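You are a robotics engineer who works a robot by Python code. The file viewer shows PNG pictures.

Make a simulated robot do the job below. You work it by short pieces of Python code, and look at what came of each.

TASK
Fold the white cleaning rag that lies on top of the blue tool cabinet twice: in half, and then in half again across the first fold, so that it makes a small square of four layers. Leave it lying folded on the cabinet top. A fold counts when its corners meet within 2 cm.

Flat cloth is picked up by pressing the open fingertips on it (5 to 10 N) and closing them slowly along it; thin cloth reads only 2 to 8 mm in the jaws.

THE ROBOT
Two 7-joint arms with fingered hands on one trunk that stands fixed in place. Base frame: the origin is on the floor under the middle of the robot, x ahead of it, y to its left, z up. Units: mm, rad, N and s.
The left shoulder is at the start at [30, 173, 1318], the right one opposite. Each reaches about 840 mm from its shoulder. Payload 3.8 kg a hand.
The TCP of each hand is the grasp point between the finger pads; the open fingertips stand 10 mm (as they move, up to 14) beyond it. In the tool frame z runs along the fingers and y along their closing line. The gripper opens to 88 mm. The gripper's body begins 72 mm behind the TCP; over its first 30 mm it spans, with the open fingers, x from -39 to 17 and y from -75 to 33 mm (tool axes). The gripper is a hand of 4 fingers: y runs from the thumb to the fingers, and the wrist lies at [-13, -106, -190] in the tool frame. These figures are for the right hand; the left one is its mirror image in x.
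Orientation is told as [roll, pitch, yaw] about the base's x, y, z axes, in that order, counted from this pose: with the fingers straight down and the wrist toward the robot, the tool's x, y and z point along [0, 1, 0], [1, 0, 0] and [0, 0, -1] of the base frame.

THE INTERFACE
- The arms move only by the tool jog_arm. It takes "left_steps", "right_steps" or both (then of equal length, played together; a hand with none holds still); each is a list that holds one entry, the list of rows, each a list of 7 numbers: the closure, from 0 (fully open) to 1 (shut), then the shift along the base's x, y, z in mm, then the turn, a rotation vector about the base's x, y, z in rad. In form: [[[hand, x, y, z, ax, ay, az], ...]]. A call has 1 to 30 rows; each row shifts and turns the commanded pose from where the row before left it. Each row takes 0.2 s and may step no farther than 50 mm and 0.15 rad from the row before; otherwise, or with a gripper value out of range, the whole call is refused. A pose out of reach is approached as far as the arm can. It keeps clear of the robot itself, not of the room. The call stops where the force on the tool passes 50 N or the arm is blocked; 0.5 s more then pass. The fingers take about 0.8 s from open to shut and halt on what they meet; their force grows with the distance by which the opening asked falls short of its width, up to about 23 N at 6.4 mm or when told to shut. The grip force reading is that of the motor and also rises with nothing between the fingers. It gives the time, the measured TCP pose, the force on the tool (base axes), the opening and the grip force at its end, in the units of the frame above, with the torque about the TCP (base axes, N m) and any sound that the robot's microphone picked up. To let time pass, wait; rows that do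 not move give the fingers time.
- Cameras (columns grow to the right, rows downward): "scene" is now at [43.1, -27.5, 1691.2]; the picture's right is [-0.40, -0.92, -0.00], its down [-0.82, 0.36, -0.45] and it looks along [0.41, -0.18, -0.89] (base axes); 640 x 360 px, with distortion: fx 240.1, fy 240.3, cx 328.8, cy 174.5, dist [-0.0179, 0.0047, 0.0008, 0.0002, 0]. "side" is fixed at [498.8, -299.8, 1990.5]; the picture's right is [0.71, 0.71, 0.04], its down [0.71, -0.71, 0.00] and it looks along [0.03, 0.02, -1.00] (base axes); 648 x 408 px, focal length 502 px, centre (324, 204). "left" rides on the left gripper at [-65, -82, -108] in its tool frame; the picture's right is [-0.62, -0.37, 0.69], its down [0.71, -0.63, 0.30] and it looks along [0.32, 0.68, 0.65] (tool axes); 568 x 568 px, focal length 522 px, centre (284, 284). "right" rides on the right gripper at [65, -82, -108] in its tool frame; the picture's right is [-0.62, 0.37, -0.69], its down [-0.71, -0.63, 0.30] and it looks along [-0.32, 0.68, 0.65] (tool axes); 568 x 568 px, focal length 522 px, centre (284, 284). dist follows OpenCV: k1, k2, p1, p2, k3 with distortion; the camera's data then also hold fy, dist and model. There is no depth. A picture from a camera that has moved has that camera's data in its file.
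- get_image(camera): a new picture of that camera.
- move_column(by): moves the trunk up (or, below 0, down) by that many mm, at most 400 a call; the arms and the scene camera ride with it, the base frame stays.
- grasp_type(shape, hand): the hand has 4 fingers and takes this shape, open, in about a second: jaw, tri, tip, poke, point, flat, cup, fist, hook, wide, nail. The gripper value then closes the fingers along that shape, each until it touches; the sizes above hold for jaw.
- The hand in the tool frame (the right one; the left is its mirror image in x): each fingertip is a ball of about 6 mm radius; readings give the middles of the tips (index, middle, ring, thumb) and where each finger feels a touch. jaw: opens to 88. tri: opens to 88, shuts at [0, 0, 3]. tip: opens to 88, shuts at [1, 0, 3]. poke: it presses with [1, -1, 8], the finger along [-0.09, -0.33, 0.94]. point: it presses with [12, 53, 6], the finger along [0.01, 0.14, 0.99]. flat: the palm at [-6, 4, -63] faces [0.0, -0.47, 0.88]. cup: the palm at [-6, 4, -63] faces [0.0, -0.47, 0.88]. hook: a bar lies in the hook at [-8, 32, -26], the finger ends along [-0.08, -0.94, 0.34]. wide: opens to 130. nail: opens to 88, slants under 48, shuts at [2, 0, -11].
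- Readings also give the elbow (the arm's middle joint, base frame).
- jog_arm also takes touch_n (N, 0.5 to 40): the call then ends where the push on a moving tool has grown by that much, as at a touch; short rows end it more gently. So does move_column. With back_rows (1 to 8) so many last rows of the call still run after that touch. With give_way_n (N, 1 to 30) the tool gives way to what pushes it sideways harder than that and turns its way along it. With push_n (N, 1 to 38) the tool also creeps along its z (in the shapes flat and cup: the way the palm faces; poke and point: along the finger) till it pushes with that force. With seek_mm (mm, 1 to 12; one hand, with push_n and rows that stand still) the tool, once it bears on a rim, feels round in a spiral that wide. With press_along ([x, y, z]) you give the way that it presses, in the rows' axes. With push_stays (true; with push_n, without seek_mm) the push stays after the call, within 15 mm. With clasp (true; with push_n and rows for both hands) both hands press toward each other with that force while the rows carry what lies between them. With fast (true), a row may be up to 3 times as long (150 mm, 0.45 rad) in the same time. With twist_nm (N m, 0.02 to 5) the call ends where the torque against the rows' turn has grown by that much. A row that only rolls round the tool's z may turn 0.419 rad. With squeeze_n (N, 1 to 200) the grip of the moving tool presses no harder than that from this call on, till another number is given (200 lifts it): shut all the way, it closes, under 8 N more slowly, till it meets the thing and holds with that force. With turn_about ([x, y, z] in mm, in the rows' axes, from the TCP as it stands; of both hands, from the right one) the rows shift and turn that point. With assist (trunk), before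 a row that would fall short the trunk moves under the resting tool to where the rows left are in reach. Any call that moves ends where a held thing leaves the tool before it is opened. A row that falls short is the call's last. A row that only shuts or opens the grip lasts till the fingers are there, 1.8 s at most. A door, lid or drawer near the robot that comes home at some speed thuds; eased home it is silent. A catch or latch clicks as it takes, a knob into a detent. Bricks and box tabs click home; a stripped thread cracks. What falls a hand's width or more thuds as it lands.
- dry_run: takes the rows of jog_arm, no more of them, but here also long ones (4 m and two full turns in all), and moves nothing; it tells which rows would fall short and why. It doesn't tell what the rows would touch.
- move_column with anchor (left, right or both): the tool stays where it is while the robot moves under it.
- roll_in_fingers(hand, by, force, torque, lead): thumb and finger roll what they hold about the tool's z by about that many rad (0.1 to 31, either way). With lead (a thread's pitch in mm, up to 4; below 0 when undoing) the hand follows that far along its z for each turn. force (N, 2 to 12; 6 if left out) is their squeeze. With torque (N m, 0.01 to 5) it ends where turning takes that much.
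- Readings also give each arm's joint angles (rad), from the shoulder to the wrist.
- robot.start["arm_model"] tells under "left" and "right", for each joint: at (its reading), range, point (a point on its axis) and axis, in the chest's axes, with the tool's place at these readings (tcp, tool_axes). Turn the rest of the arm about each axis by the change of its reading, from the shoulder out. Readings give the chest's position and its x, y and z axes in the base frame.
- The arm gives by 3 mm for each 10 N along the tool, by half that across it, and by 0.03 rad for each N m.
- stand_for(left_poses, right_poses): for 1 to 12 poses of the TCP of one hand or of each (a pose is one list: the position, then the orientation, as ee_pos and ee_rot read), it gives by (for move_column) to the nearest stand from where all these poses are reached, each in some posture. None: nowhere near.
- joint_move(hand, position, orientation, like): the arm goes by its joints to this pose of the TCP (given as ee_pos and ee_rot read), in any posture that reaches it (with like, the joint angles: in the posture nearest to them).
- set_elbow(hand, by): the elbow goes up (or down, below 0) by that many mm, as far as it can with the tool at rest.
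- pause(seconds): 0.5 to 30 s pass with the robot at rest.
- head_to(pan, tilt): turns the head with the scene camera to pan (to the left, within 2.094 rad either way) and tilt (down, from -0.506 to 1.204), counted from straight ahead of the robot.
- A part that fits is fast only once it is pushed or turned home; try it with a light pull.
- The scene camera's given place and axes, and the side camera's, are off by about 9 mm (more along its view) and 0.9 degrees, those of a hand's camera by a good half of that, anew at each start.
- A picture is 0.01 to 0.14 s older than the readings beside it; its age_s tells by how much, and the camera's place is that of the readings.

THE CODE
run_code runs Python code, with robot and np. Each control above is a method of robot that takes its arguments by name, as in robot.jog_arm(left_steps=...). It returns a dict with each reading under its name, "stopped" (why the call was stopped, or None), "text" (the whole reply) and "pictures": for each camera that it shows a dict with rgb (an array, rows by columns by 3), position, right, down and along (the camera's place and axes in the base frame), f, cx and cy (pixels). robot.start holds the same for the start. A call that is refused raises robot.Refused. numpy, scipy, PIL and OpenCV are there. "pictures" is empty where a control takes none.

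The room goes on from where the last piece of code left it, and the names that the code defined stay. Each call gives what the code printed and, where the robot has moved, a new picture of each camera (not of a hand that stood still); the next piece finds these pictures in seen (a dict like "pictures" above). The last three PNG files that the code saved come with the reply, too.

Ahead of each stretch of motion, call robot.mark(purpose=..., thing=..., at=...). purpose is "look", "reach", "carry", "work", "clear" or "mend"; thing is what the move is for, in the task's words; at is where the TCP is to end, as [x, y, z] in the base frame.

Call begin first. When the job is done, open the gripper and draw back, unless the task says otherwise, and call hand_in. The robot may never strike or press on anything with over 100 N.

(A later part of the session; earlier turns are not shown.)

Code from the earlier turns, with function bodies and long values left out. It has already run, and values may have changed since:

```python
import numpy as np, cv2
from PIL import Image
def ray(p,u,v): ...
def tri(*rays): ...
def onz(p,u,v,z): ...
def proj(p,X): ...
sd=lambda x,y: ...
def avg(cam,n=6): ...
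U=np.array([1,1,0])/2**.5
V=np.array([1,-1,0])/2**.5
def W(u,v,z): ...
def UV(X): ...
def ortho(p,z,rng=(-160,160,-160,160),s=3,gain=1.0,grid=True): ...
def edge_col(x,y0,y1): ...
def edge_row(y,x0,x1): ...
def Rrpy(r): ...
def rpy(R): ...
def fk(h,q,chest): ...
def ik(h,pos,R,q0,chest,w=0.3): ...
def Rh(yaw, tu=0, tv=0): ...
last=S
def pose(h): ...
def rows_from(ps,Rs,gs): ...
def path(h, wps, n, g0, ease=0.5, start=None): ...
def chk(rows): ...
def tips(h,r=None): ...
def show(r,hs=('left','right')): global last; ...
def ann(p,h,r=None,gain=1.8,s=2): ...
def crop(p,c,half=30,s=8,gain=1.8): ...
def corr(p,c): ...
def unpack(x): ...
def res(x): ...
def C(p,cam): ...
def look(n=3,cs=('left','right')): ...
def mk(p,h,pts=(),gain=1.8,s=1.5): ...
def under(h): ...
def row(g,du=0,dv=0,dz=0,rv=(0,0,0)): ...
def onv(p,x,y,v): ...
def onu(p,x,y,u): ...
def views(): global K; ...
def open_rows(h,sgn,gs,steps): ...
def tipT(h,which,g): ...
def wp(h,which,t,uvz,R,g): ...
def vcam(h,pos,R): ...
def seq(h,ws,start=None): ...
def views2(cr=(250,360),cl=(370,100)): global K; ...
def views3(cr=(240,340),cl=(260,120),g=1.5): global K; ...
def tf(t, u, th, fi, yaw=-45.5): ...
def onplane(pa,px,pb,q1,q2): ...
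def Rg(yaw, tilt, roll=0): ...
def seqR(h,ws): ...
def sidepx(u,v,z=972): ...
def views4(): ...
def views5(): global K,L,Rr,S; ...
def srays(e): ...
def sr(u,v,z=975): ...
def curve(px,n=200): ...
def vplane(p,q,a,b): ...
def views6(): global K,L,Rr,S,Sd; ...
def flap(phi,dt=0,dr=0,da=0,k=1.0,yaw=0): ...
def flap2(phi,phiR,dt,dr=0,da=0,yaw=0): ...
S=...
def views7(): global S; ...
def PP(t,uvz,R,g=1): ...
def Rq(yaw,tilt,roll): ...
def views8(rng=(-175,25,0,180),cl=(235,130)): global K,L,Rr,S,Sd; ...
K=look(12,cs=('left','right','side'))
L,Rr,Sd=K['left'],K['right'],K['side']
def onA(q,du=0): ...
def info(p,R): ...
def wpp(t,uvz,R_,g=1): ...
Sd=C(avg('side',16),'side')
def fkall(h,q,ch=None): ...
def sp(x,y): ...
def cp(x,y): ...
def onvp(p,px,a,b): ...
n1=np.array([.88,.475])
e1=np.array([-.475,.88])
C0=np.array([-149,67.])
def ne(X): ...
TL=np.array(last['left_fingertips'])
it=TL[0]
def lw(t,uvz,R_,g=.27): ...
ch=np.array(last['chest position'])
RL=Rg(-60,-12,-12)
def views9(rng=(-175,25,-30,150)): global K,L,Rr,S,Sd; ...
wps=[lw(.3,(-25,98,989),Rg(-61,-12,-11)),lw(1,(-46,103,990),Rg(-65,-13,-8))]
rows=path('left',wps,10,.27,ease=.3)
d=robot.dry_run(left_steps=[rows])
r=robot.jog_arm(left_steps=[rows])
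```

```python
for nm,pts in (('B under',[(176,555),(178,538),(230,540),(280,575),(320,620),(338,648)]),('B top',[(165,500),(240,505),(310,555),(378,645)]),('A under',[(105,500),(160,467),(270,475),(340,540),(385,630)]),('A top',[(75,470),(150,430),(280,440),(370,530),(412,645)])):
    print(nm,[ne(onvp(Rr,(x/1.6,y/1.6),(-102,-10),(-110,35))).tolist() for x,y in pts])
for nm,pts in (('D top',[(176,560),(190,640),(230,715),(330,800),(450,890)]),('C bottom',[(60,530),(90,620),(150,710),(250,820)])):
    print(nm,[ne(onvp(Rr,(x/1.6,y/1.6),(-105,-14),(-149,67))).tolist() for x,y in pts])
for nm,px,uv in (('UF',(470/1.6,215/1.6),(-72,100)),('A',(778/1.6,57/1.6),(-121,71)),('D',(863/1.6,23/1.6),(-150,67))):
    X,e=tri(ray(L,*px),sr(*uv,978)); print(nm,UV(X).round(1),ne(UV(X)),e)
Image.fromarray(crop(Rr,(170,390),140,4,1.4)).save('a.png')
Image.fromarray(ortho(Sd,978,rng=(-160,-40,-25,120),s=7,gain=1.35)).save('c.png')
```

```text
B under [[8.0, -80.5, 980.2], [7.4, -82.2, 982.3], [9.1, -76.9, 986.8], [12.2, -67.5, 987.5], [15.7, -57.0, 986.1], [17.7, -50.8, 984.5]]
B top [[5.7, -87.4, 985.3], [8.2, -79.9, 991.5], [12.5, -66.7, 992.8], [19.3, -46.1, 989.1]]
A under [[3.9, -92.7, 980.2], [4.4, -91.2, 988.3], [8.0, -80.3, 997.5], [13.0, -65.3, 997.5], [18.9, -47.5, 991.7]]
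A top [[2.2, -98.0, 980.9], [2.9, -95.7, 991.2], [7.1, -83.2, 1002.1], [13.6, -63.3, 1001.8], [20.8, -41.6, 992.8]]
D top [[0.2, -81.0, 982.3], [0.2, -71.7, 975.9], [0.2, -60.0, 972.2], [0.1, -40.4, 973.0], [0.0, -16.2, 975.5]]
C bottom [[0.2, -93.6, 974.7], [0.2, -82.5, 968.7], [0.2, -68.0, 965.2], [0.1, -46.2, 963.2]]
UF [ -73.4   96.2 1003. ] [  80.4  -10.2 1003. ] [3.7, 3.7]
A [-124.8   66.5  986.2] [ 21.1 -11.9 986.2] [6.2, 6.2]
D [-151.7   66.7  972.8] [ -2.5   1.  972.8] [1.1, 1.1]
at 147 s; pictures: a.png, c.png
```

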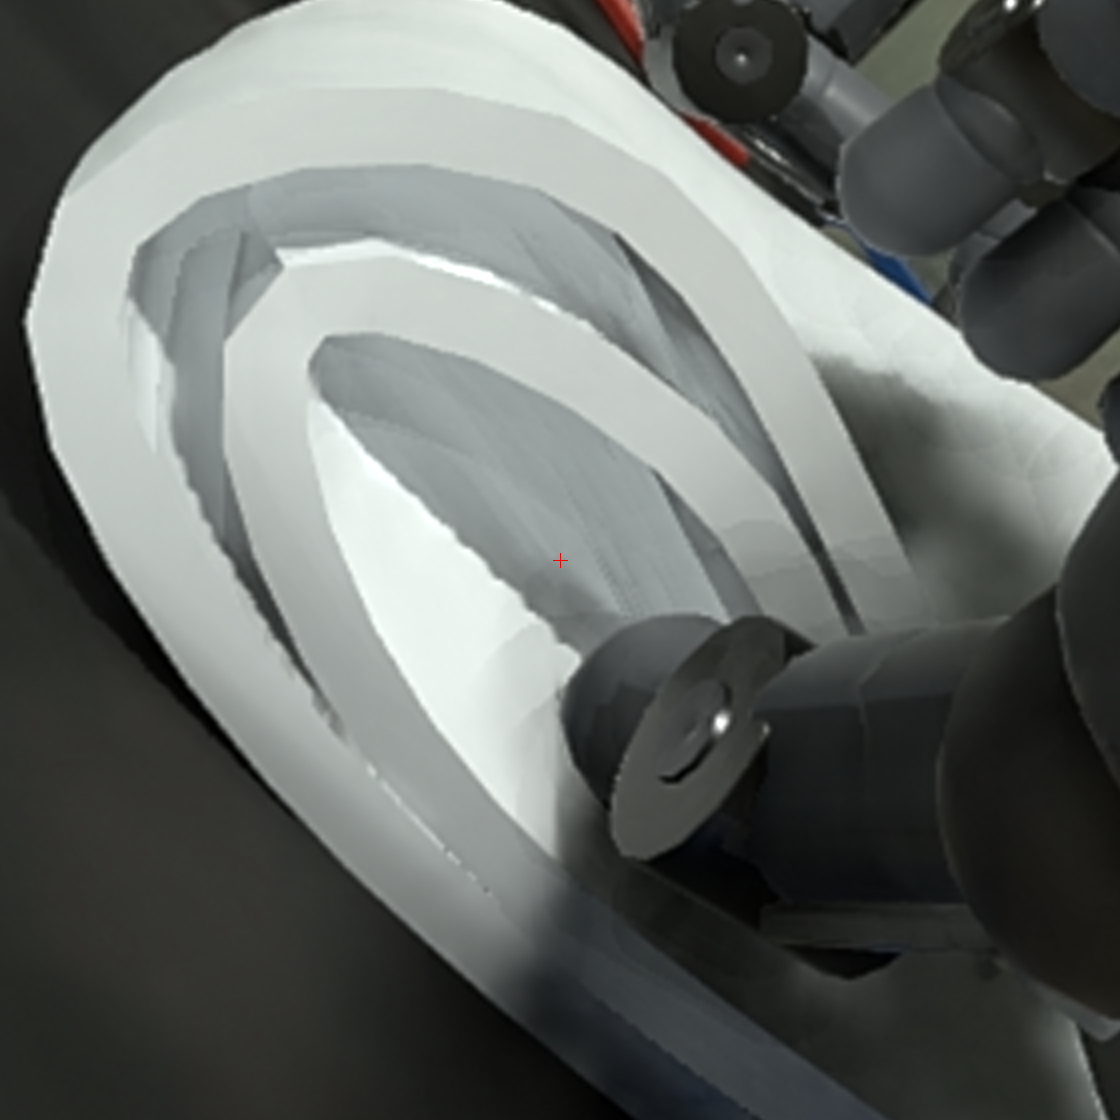

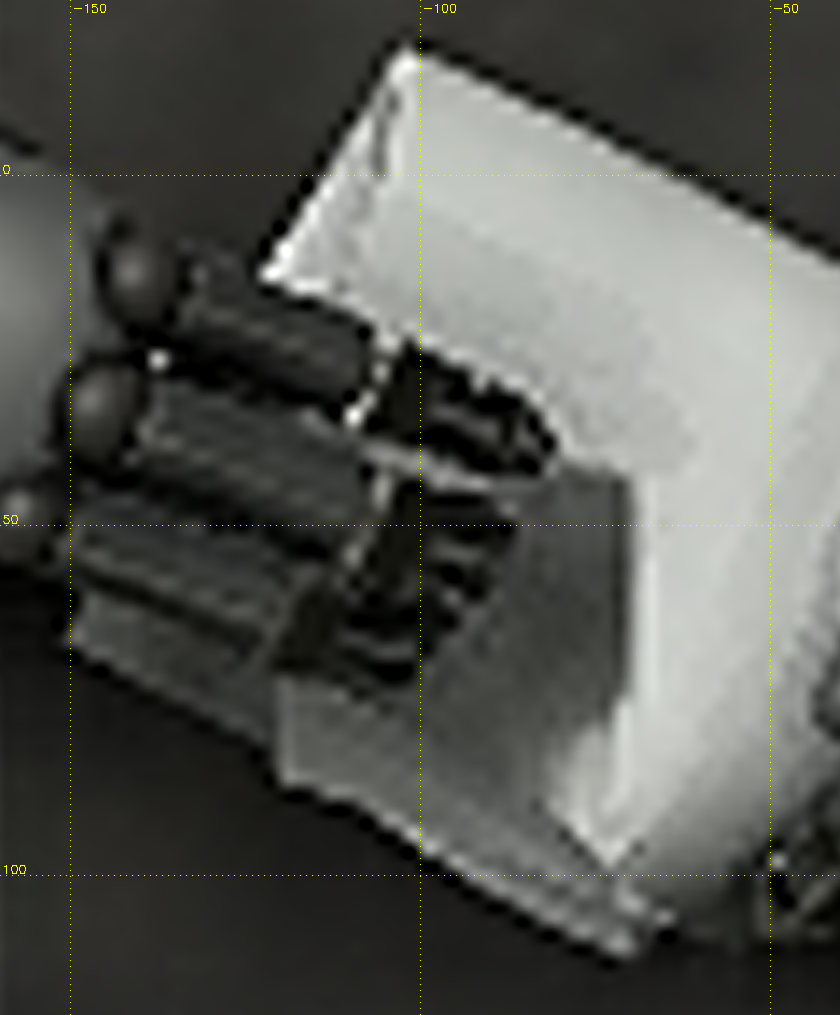

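```python
def NE(n,e,z): return tuple(C0+n*n1+e*e1)+(z,)
wps=[wp('right','thumb',.3,NE(7,-56,981.5),Rg(28,-44.5,0),.62),wp('right','thumb',.55,NE(13,-58,981.5),Rg(35,-44.5,0),.62),wp('right','thumb',1,NE(29,-58,983),Rg(38,-45,0),.62)]
rows=path('right',wps,10,.62,ease=.3)
d=robot.dry_run(right_steps=[rows]); print(chk(rows),info(wps[-1][1],wps[-1][2]),d['text'][:60])
robot.mark(purpose='mend',thing='white cleaning rag: thumb under the upper flap',at=wps[-1][1].round(1).tolist())
r=robot.jog_arm(right_steps=[rows]); show(r); print(ne(UV(tips('right')[3])))
views9()
```

```text
(np.float64(3.7), np.float64(0.057)) ('wrist', [-291.0, 19.0, 1060.0], 'cam', [-207.0, -49.0, 1019.0], 'thenar', [-159.0, 22.0, 1008.0]) every row is in reach
right fingertips at the last pose, as 
t 149.4 stopped None
left uvz [-18.9  57.2 974.9] rot [ -7.9 -12.8 -64.7] F [-0.3, 0.3, -0.3] w 80.4 gf 0.0 q [-0.592, 1.731, 0.202, 0.426, 0.211, 0.531, -0.789] elb [  61. -358. 1196.]
   tips [[-46.5, 99.9, 988.2], [0.4, 46.9, 1018.7], [14.6, 48.3, 1021.8], [-37.1, 72.5, 1003.8]]
right uvz [ -81.5   33.1 1000.7] rot [ -0.1 -44.6  37.6] F [-0.1, -0.2, -0.1] w 33.5 gf 0.1 q [1.545, 1.103, 0.911, 1.597, 0.632, 0.801, -2.361] elb [-429. -182. 1233.]
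   tips [[-63.1, 30.7, 1015.1], [-63.9, 44.2, 1014.7], [-68.0, 57.8, 1017.1], [-94.8, 30.4, 981.9]]
[ 30.3 -58.  981.9]
at 149 s; pictures: scene, right, side, a.png, b.png, c.png
```

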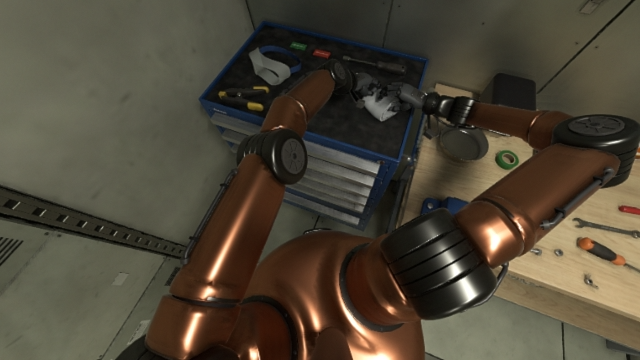

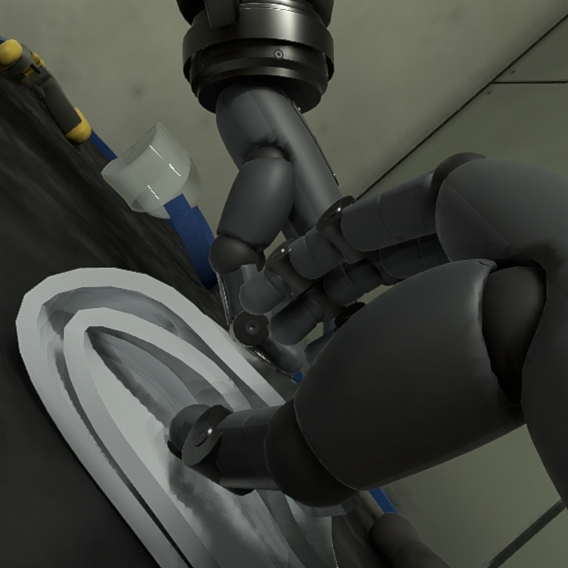

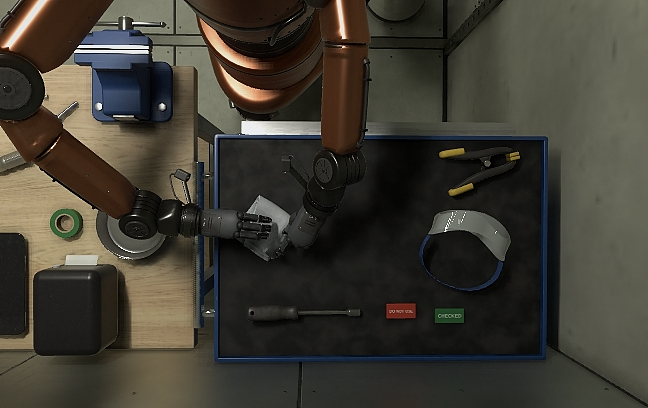

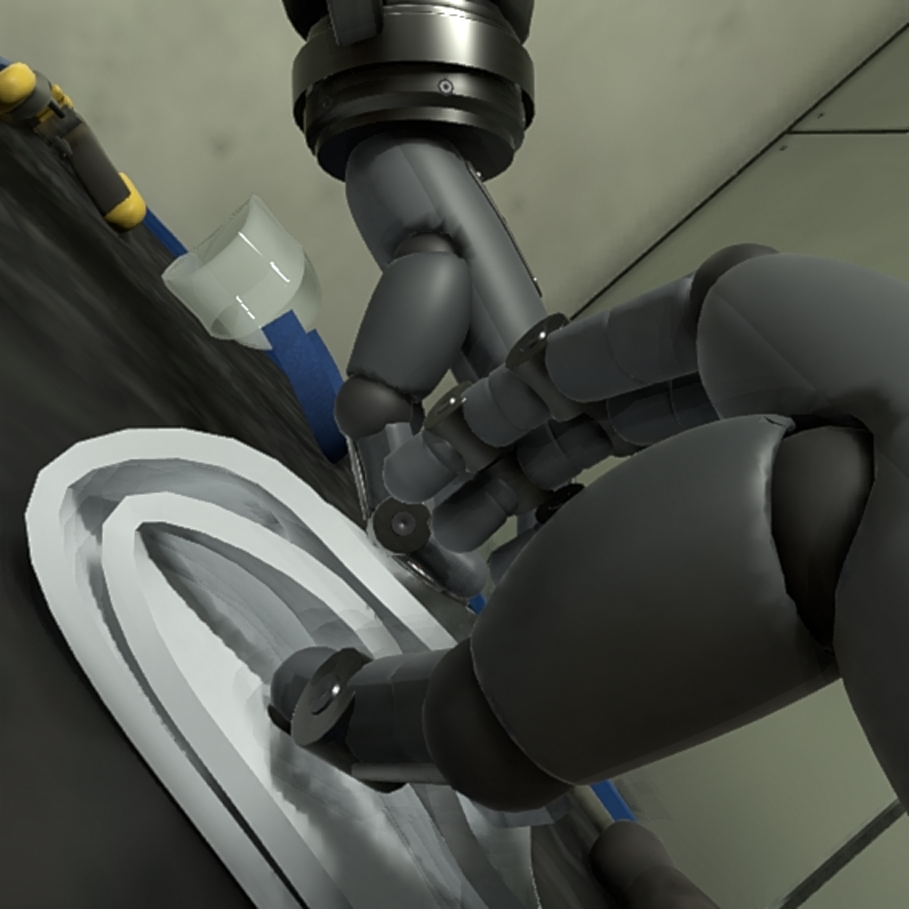

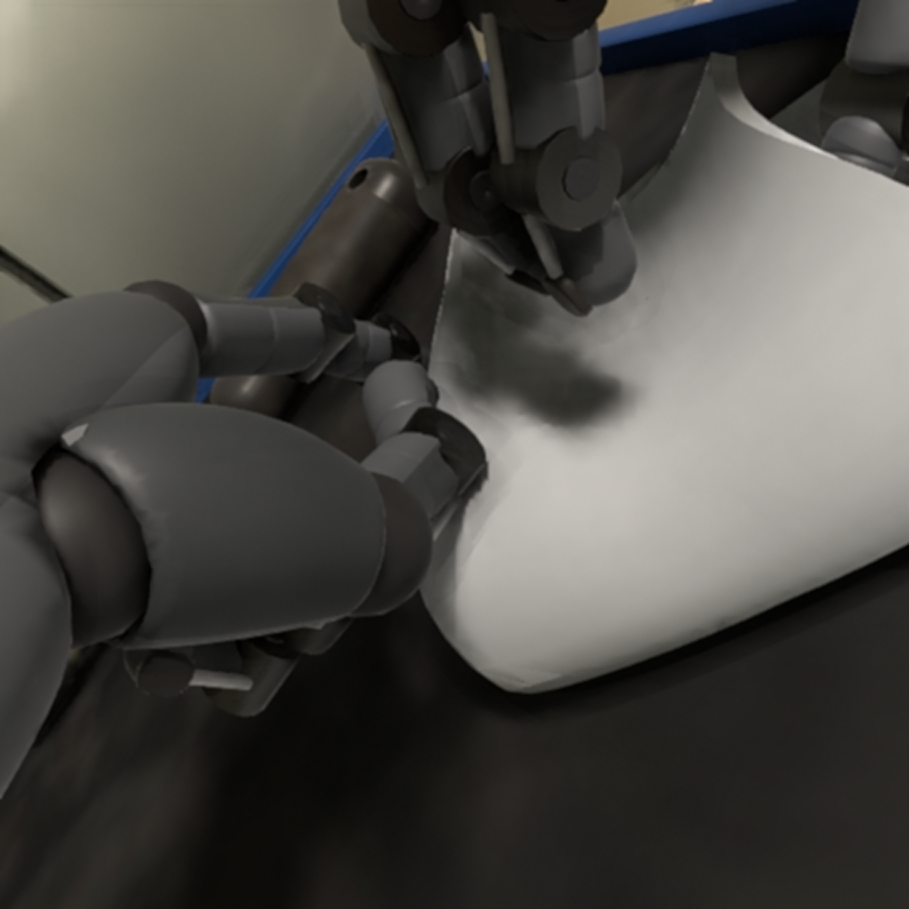

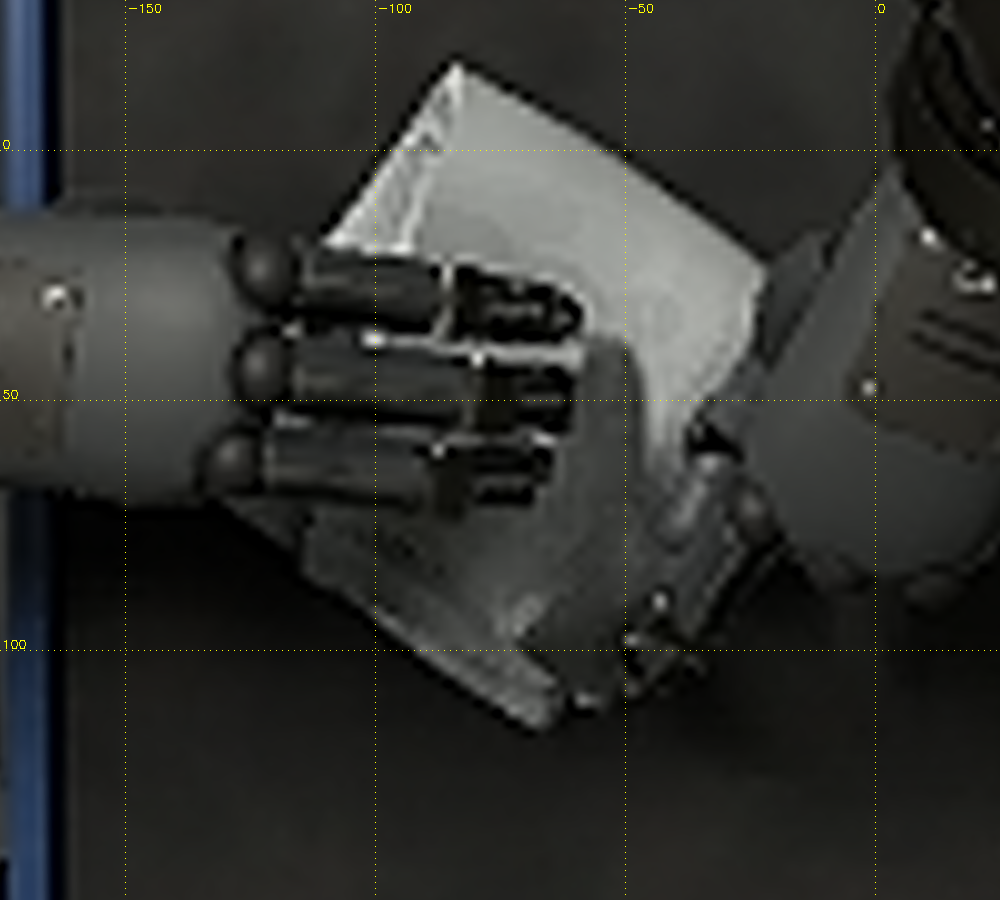

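```python
Rr=C(avg('right',12),'right')
Image.fromarray(crop(Rr,(230,440),110,5,1.7)).save('a.png')
Image.fromarray(ortho(Sd,985,rng=(-150,-30,-25,125),s=7,gain=1.5)).save('c.png')
a_,b_=(-86,0),(-97,30)
for nm,pts in (('B under',[(140,530),(220,545),(290,585),(345,635)]),('A top',[(120,435),(230,440),(320,495),(400,580),(450,635)])):
    print(nm,[onvp(Rr,(x/1.6,y/1.6),a_,b_).round(1).tolist() for x,y in pts])
for nm,pts in (('D top',[(138,560),(165,640),(230,740),(345,900)]),('C bottom',[(28,530),(50,620),(130,750),(250,905)])):
    print(nm,[onvp(Rr,(x/1.6,y/1.6),(-84,-17),(-111,19)).round(1).tolist() for x,y in pts])
print(Rr['position'],UV(Rr['position']))
```

```text
B under [[-85.7, -0.8, 981.4], [-88.8, 7.7, 988.4], [-92.7, 18.2, 991.9], [-96.4, 28.5, 993.0]]
A top [[-81.6, -12.0, 988.5], [-85.2, -2.0, 999.6], [-90.2, 11.5, 1004.0], [-96.2, 27.7, 1004.4], [-100.0, 38.3, 1004.5]]
D top [[-96.0, -1.0, 981.7], [-102.4, 7.6, 978.2], [-111.7, 19.9, 977.3], [-126.1, 39.1, 976.9]]
C bottom [[-88.0, -11.7, 972.3], [-95.0, -2.3, 967.6], [-107.2, 13.9, 966.2], [-121.9, 33.5, 967.1]]
[ 328.31146076 -438.25369898 1021.76617265] [-202.89880245  -35.66281755 1021.76617265]
at 149 s; pictures: a.png, c.png
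```

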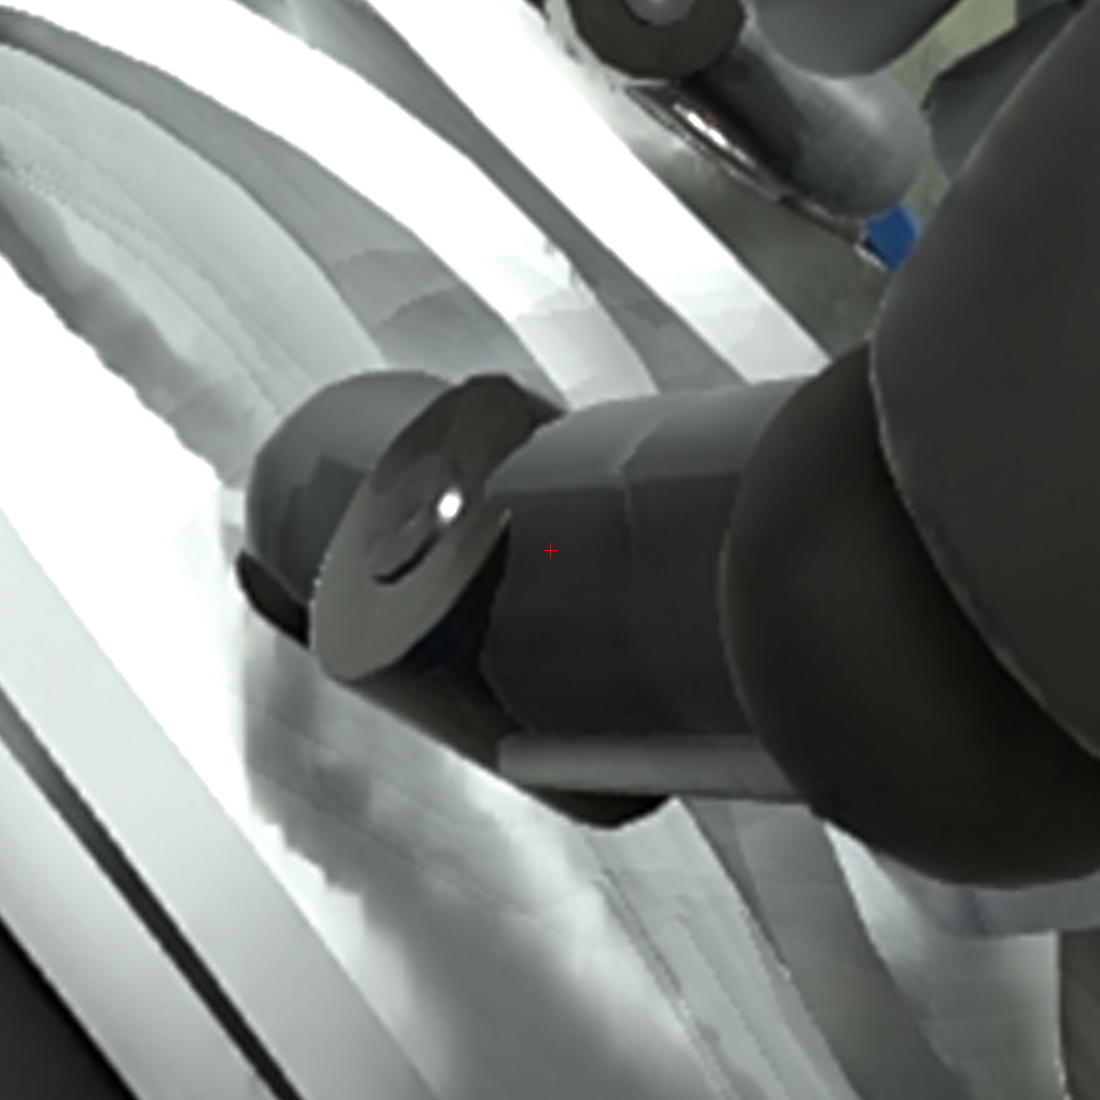

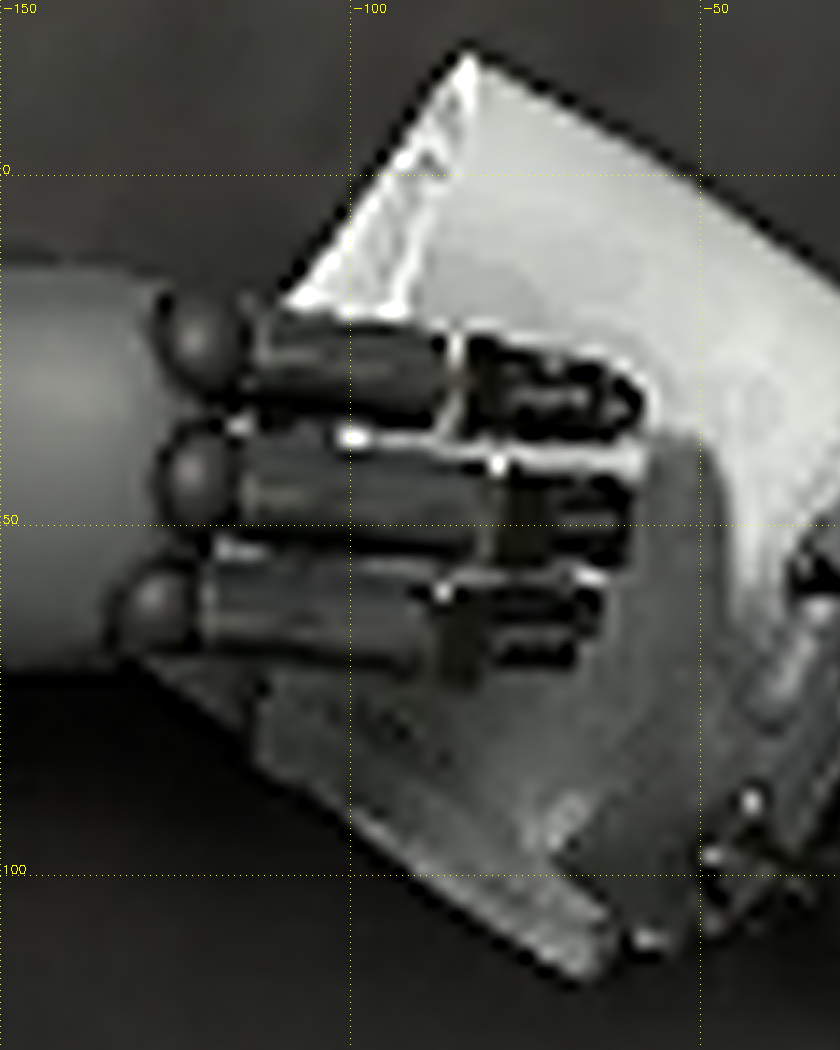

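```python
R1=Rg(38,-45,0)
wps=[wp('right','thumb',.35,(-95,30.4,986.3),R1,.62),wp('right','thumb',1,(-83.5,32,987.5),R1,.62)]
rows=path('right',wps,6,.62,ease=.3)
robot.mark(purpose='mend',thing='white cleaning rag: thumb under the upper flap',at=wps[-1][1].round(1).tolist())
r=robot.jog_arm(right_steps=[rows]); show(r)
views9()
```

```text
t 151.0 stopped None
left uvz [-19.   57.1 975. ] rot [ -7.9 -12.8 -64.7] F [-0.8, 0.0, 0.5] w 80.4 gf 0.2 q [-0.592, 1.731, 0.202, 0.426, 0.211, 0.531, -0.789] elb [  61. -358. 1196.]
   tips [[-46.6, 99.8, 988.3], [0.4, 46.8, 1018.8], [14.6, 48.3, 1021.9], [-37.2, 72.4, 1003.9]]
right uvz [ -69.4   32.7 1004.1] rot [ -0.3 -45.5  38.2] F [-0.5, 0.1, -0.2] w 33.5 gf 0.1 q [1.529, 1.112, 0.923, 1.606, 0.639, 0.784, -2.367] elb [-424. -180. 1233.]
   tips [[-51.3, 30.1, 1018.8], [-52.0, 43.5, 1018.4], [-56.0, 57.2, 1020.8], [-82.6, 30.1, 985.1]]
at 151 s; pictures: scene, right, side, a.png, b.png, c.png
```

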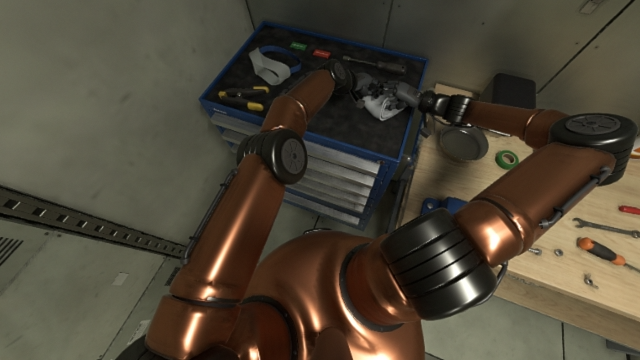

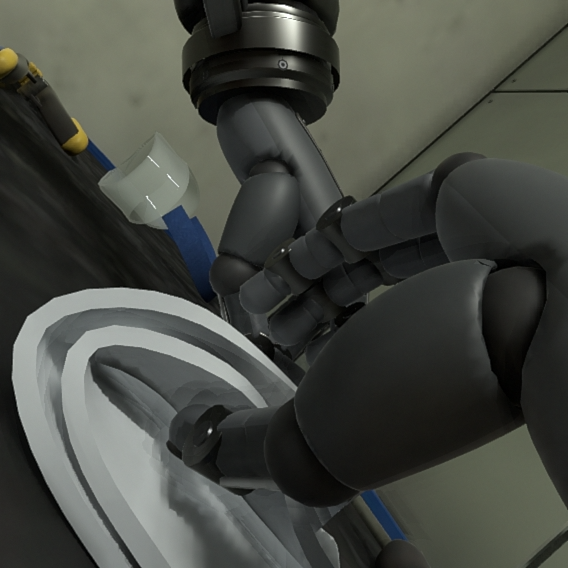

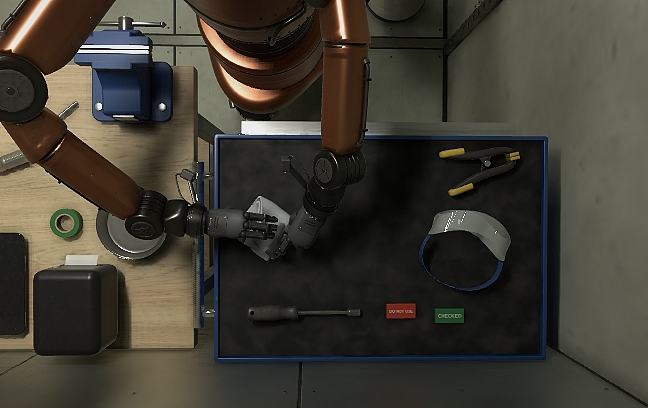

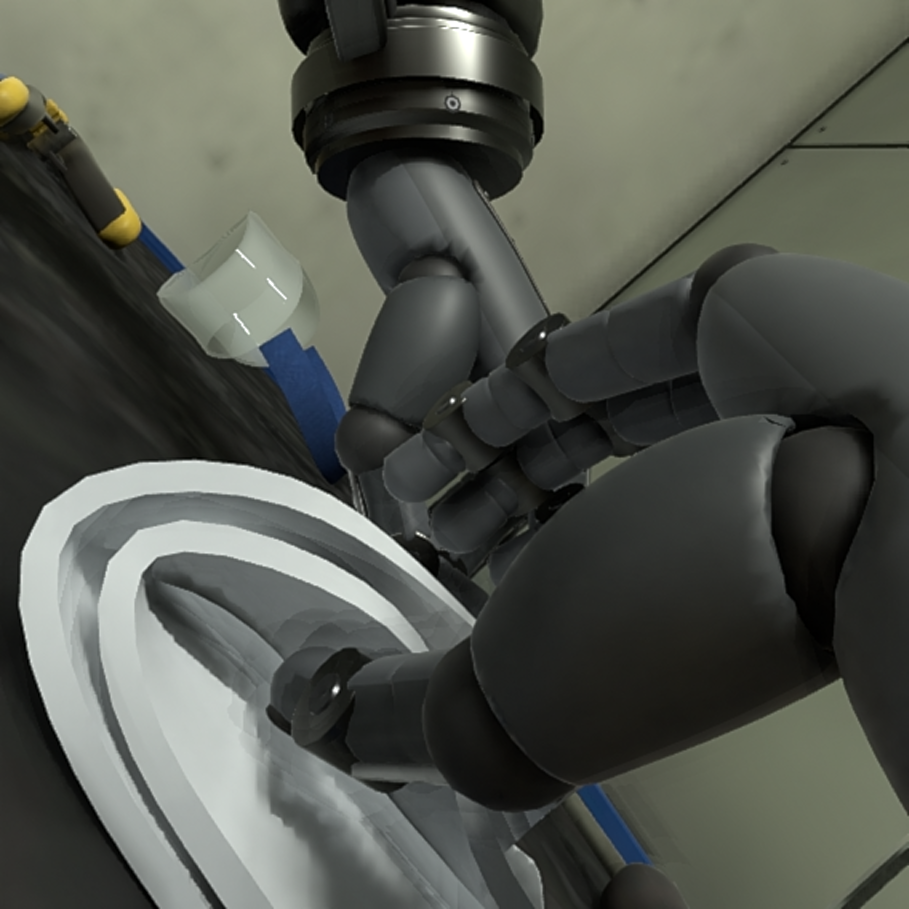

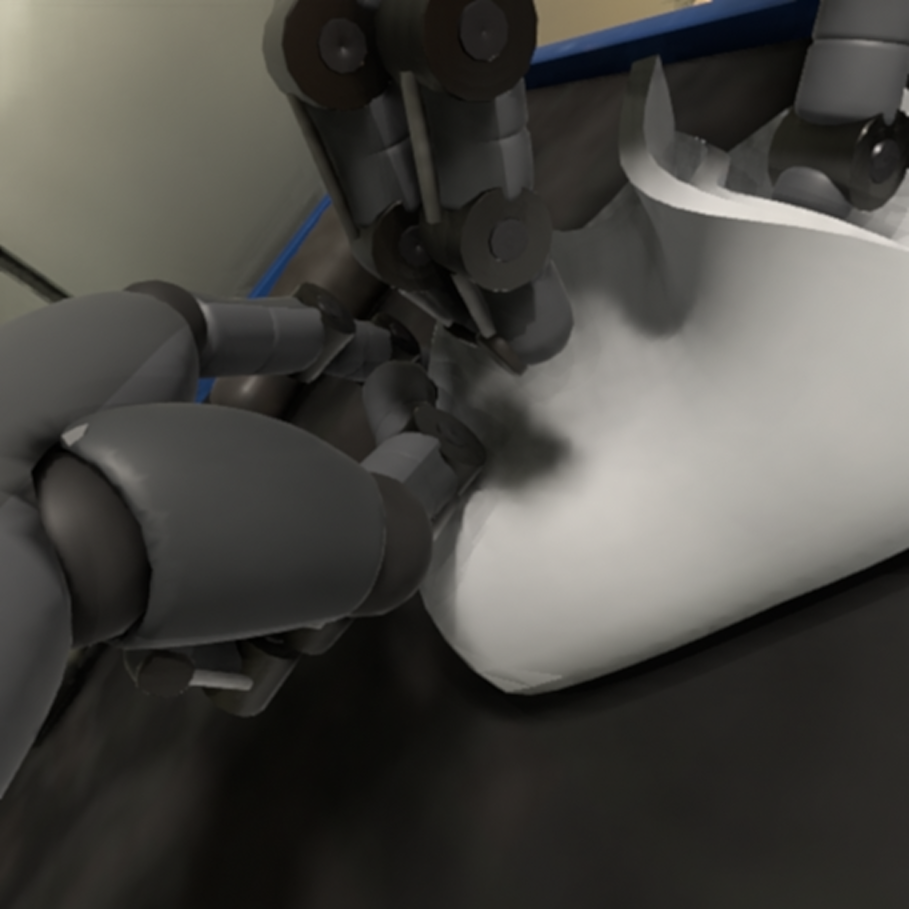

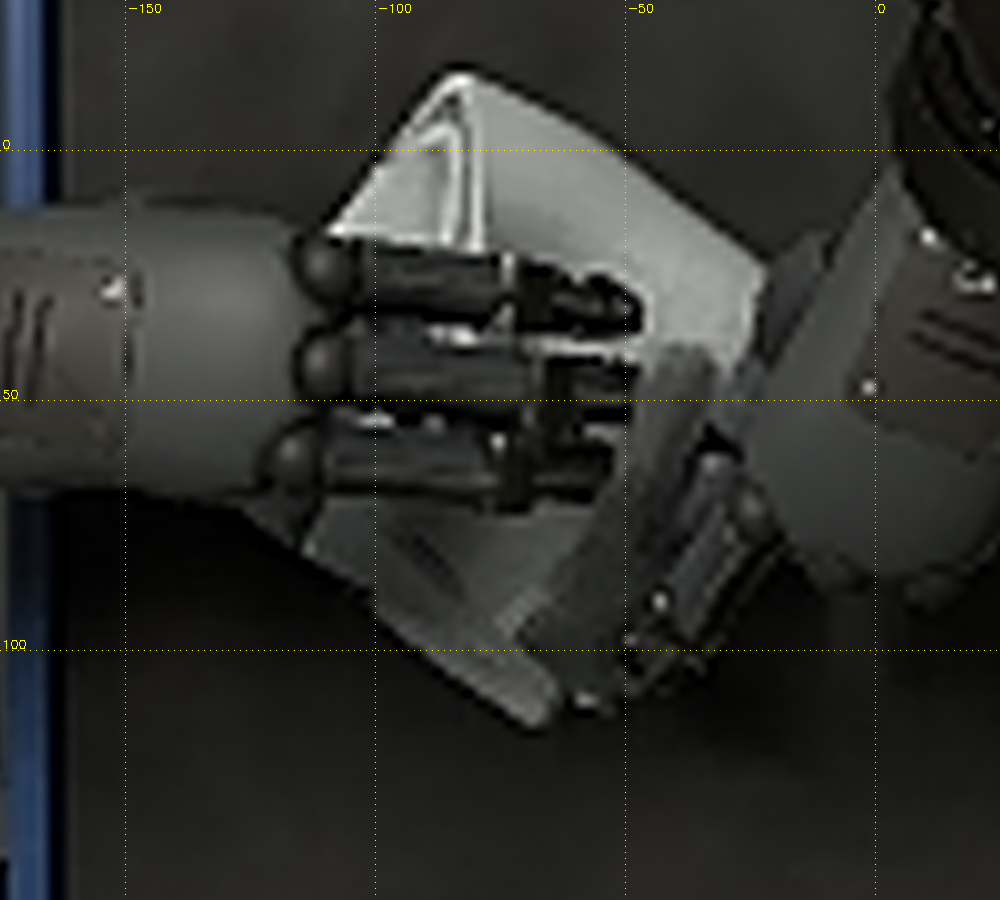

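```python
th=UV(tips('right')[3]); R1=pose('right')[1]
wps=[wp('right','thumb',.5,th+[0.5,0,1],R1,.82),wp('right','thumb',.85,th+[.5,0,2.5],R1,.95),wp('right','thumb',1,th+[.5,0,3],R1,.97)]
rows=path('right',wps,7,.62,ease=.0)+[row(1.0)]
robot.mark(purpose='mend',thing='white cleaning rag: pinch the upper flap',at=wps[-1][1].round(1).tolist())
r=robot.jog_arm(right_steps=[rows],squeeze_n=8); show(r)
views9()
```

```text
t 152.9 stopped None
left uvz [-19.   57.2 975. ] rot [ -7.9 -12.8 -64.7] F [0.4, -0.2, -1.1] w 80.4 gf 0.1 q [-0.592, 1.731, 0.202, 0.426, 0.211, 0.531, -0.789] elb [  61. -358. 1196.]
   tips [[-46.6, 99.9, 988.3], [0.3, 46.9, 1018.8], [14.5, 48.3, 1021.9], [-37.3, 72.5, 1003.9]]
right uvz [-79.4  30.3 997.5] rot [ -0.3 -45.5  38.3] F [-0.2, 0.2, -0.1] w 4.9 gf 8.1 q [1.543, 1.122, 0.913, 1.593, 0.627, 0.806, -2.372] elb [-430. -177. 1230.]
   tips [[-71.3, 26.8, 1000.0], [-75.2, 40.1, 1000.4], [-78.8, 54.9, 1000.2], [-84.5, 29.8, 988.3]]
at 153 s; pictures: scene, right, side, a.png, b.png, c.png
```

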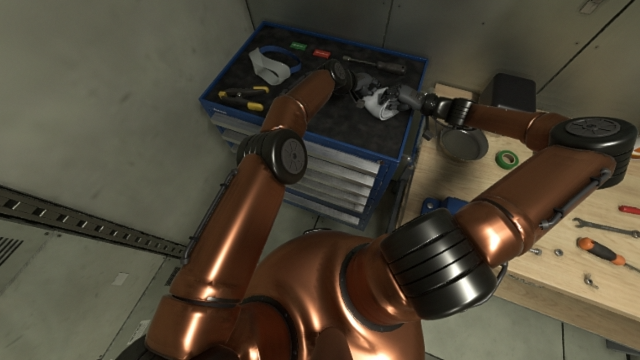

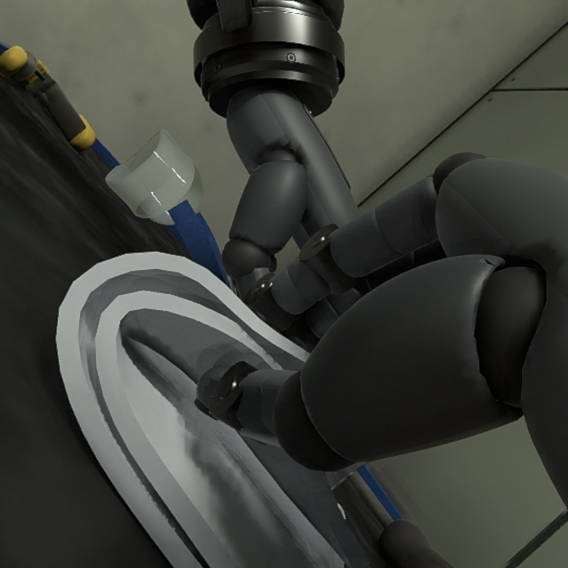

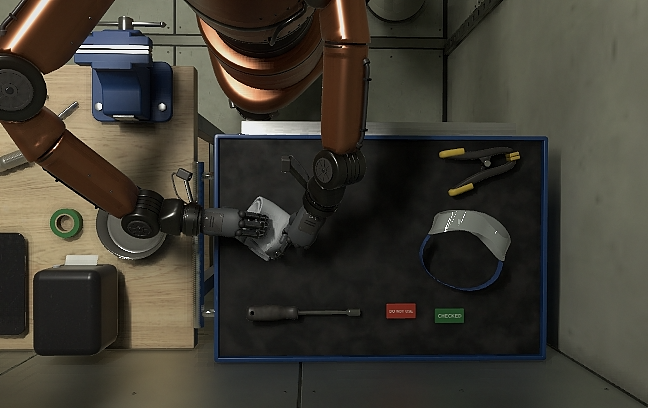

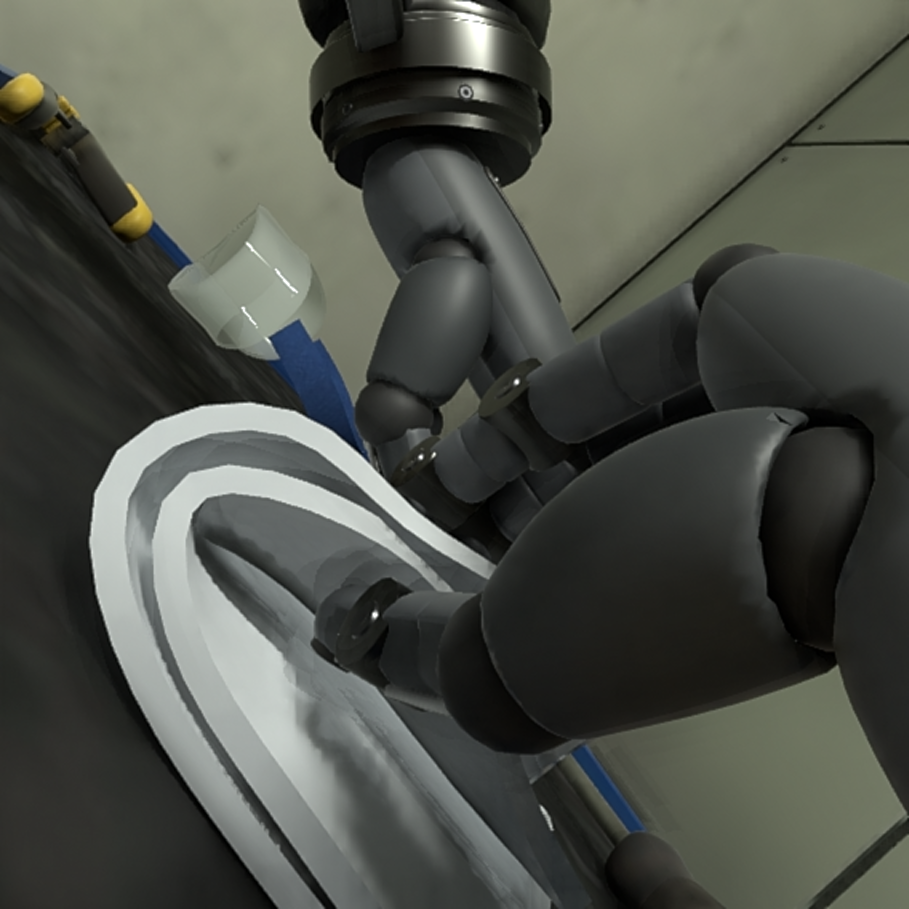

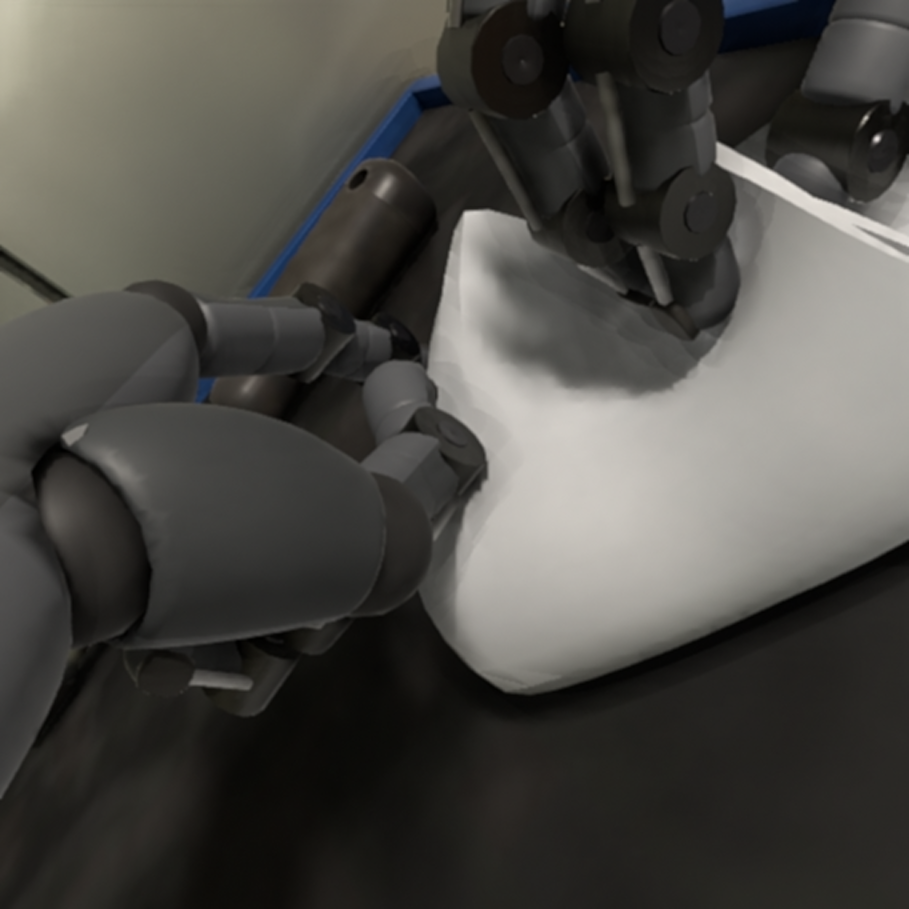

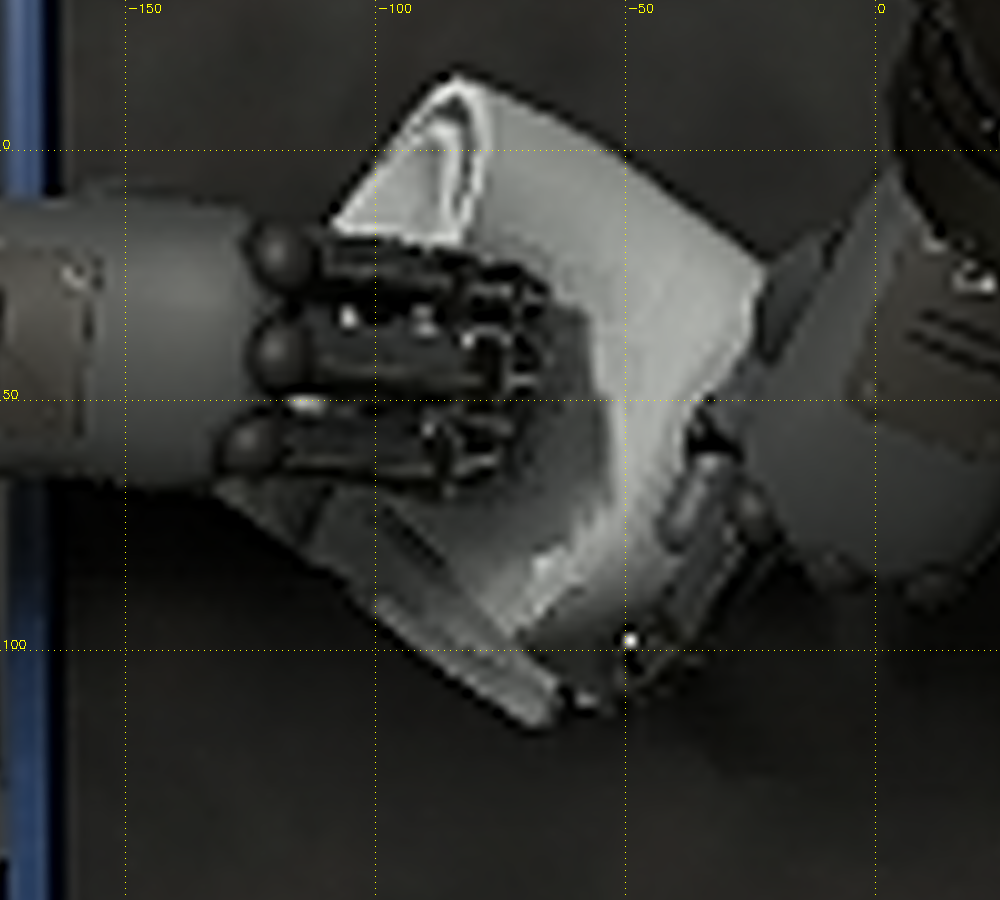

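```python
p,R=pose('right'); pt=R.T@(W(-79,29,994)-p); print(pt.round(1))
wps=[wpp(.4,(-86,28,1003),Rg(36,-48,-2)),wpp(1,(-102,26,1007),Rg(30,-52,-4))]
rows=path('right',wps,9,1,ease=.4)
d=robot.dry_run(right_steps=[rows]); print(chk(rows),info(wps[-1][1],wps[-1][2]),d['text'][:30])
robot.mark(purpose='mend',thing='white cleaning rag: draw the upper flap square over the lower half',at=wps[-1][1].round(1).tolist())
r=robot.jog_arm(right_steps=[rows]); show(r)
views9()
```

```text
[ 1.4 -2.3  2.6]
(np.float64(3.6), np.float64(0.034)) ('wrist', [-311.0, -29.0, 1044.0], 'cam', [-212.0, -77.0, 1009.0], 'thenar', [-177.0, 3.0, 1008.0]) every row is in reach
right fi
t 155.2 stopped None
left uvz [-19.   57.3 974.9] rot [ -7.9 -12.8 -64.7] F [-0.3, -0.1, -0.8] w 80.4 gf 0.1 q [-0.592, 1.731, 0.202, 0.426, 0.211, 0.531, -0.789] elb [  61. -358. 1196.]
   tips [[-46.6, 99.9, 988.2], [0.4, 47.0, 1018.7], [14.6, 48.4, 1021.8], [-37.2, 72.5, 1003.8]]
right uvz [-102.8   26.7 1009.5] rot [ -3.7 -51.6  29.7] F [-0.4, -0.8, -0.4] w 4.8 gf 8.4 q [1.754, 1.216, 1.068, 1.765, 0.742, 0.665, -2.588] elb [-472. -224. 1202.]
   tips [[-94.8, 23.4, 1013.3], [-100.9, 36.9, 1013.3], [-107.2, 50.7, 1013.5], [-106.9, 25.9, 999.8]]
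at 155 s; pictures: scene, right, side, a.png, b.png, c.png
```

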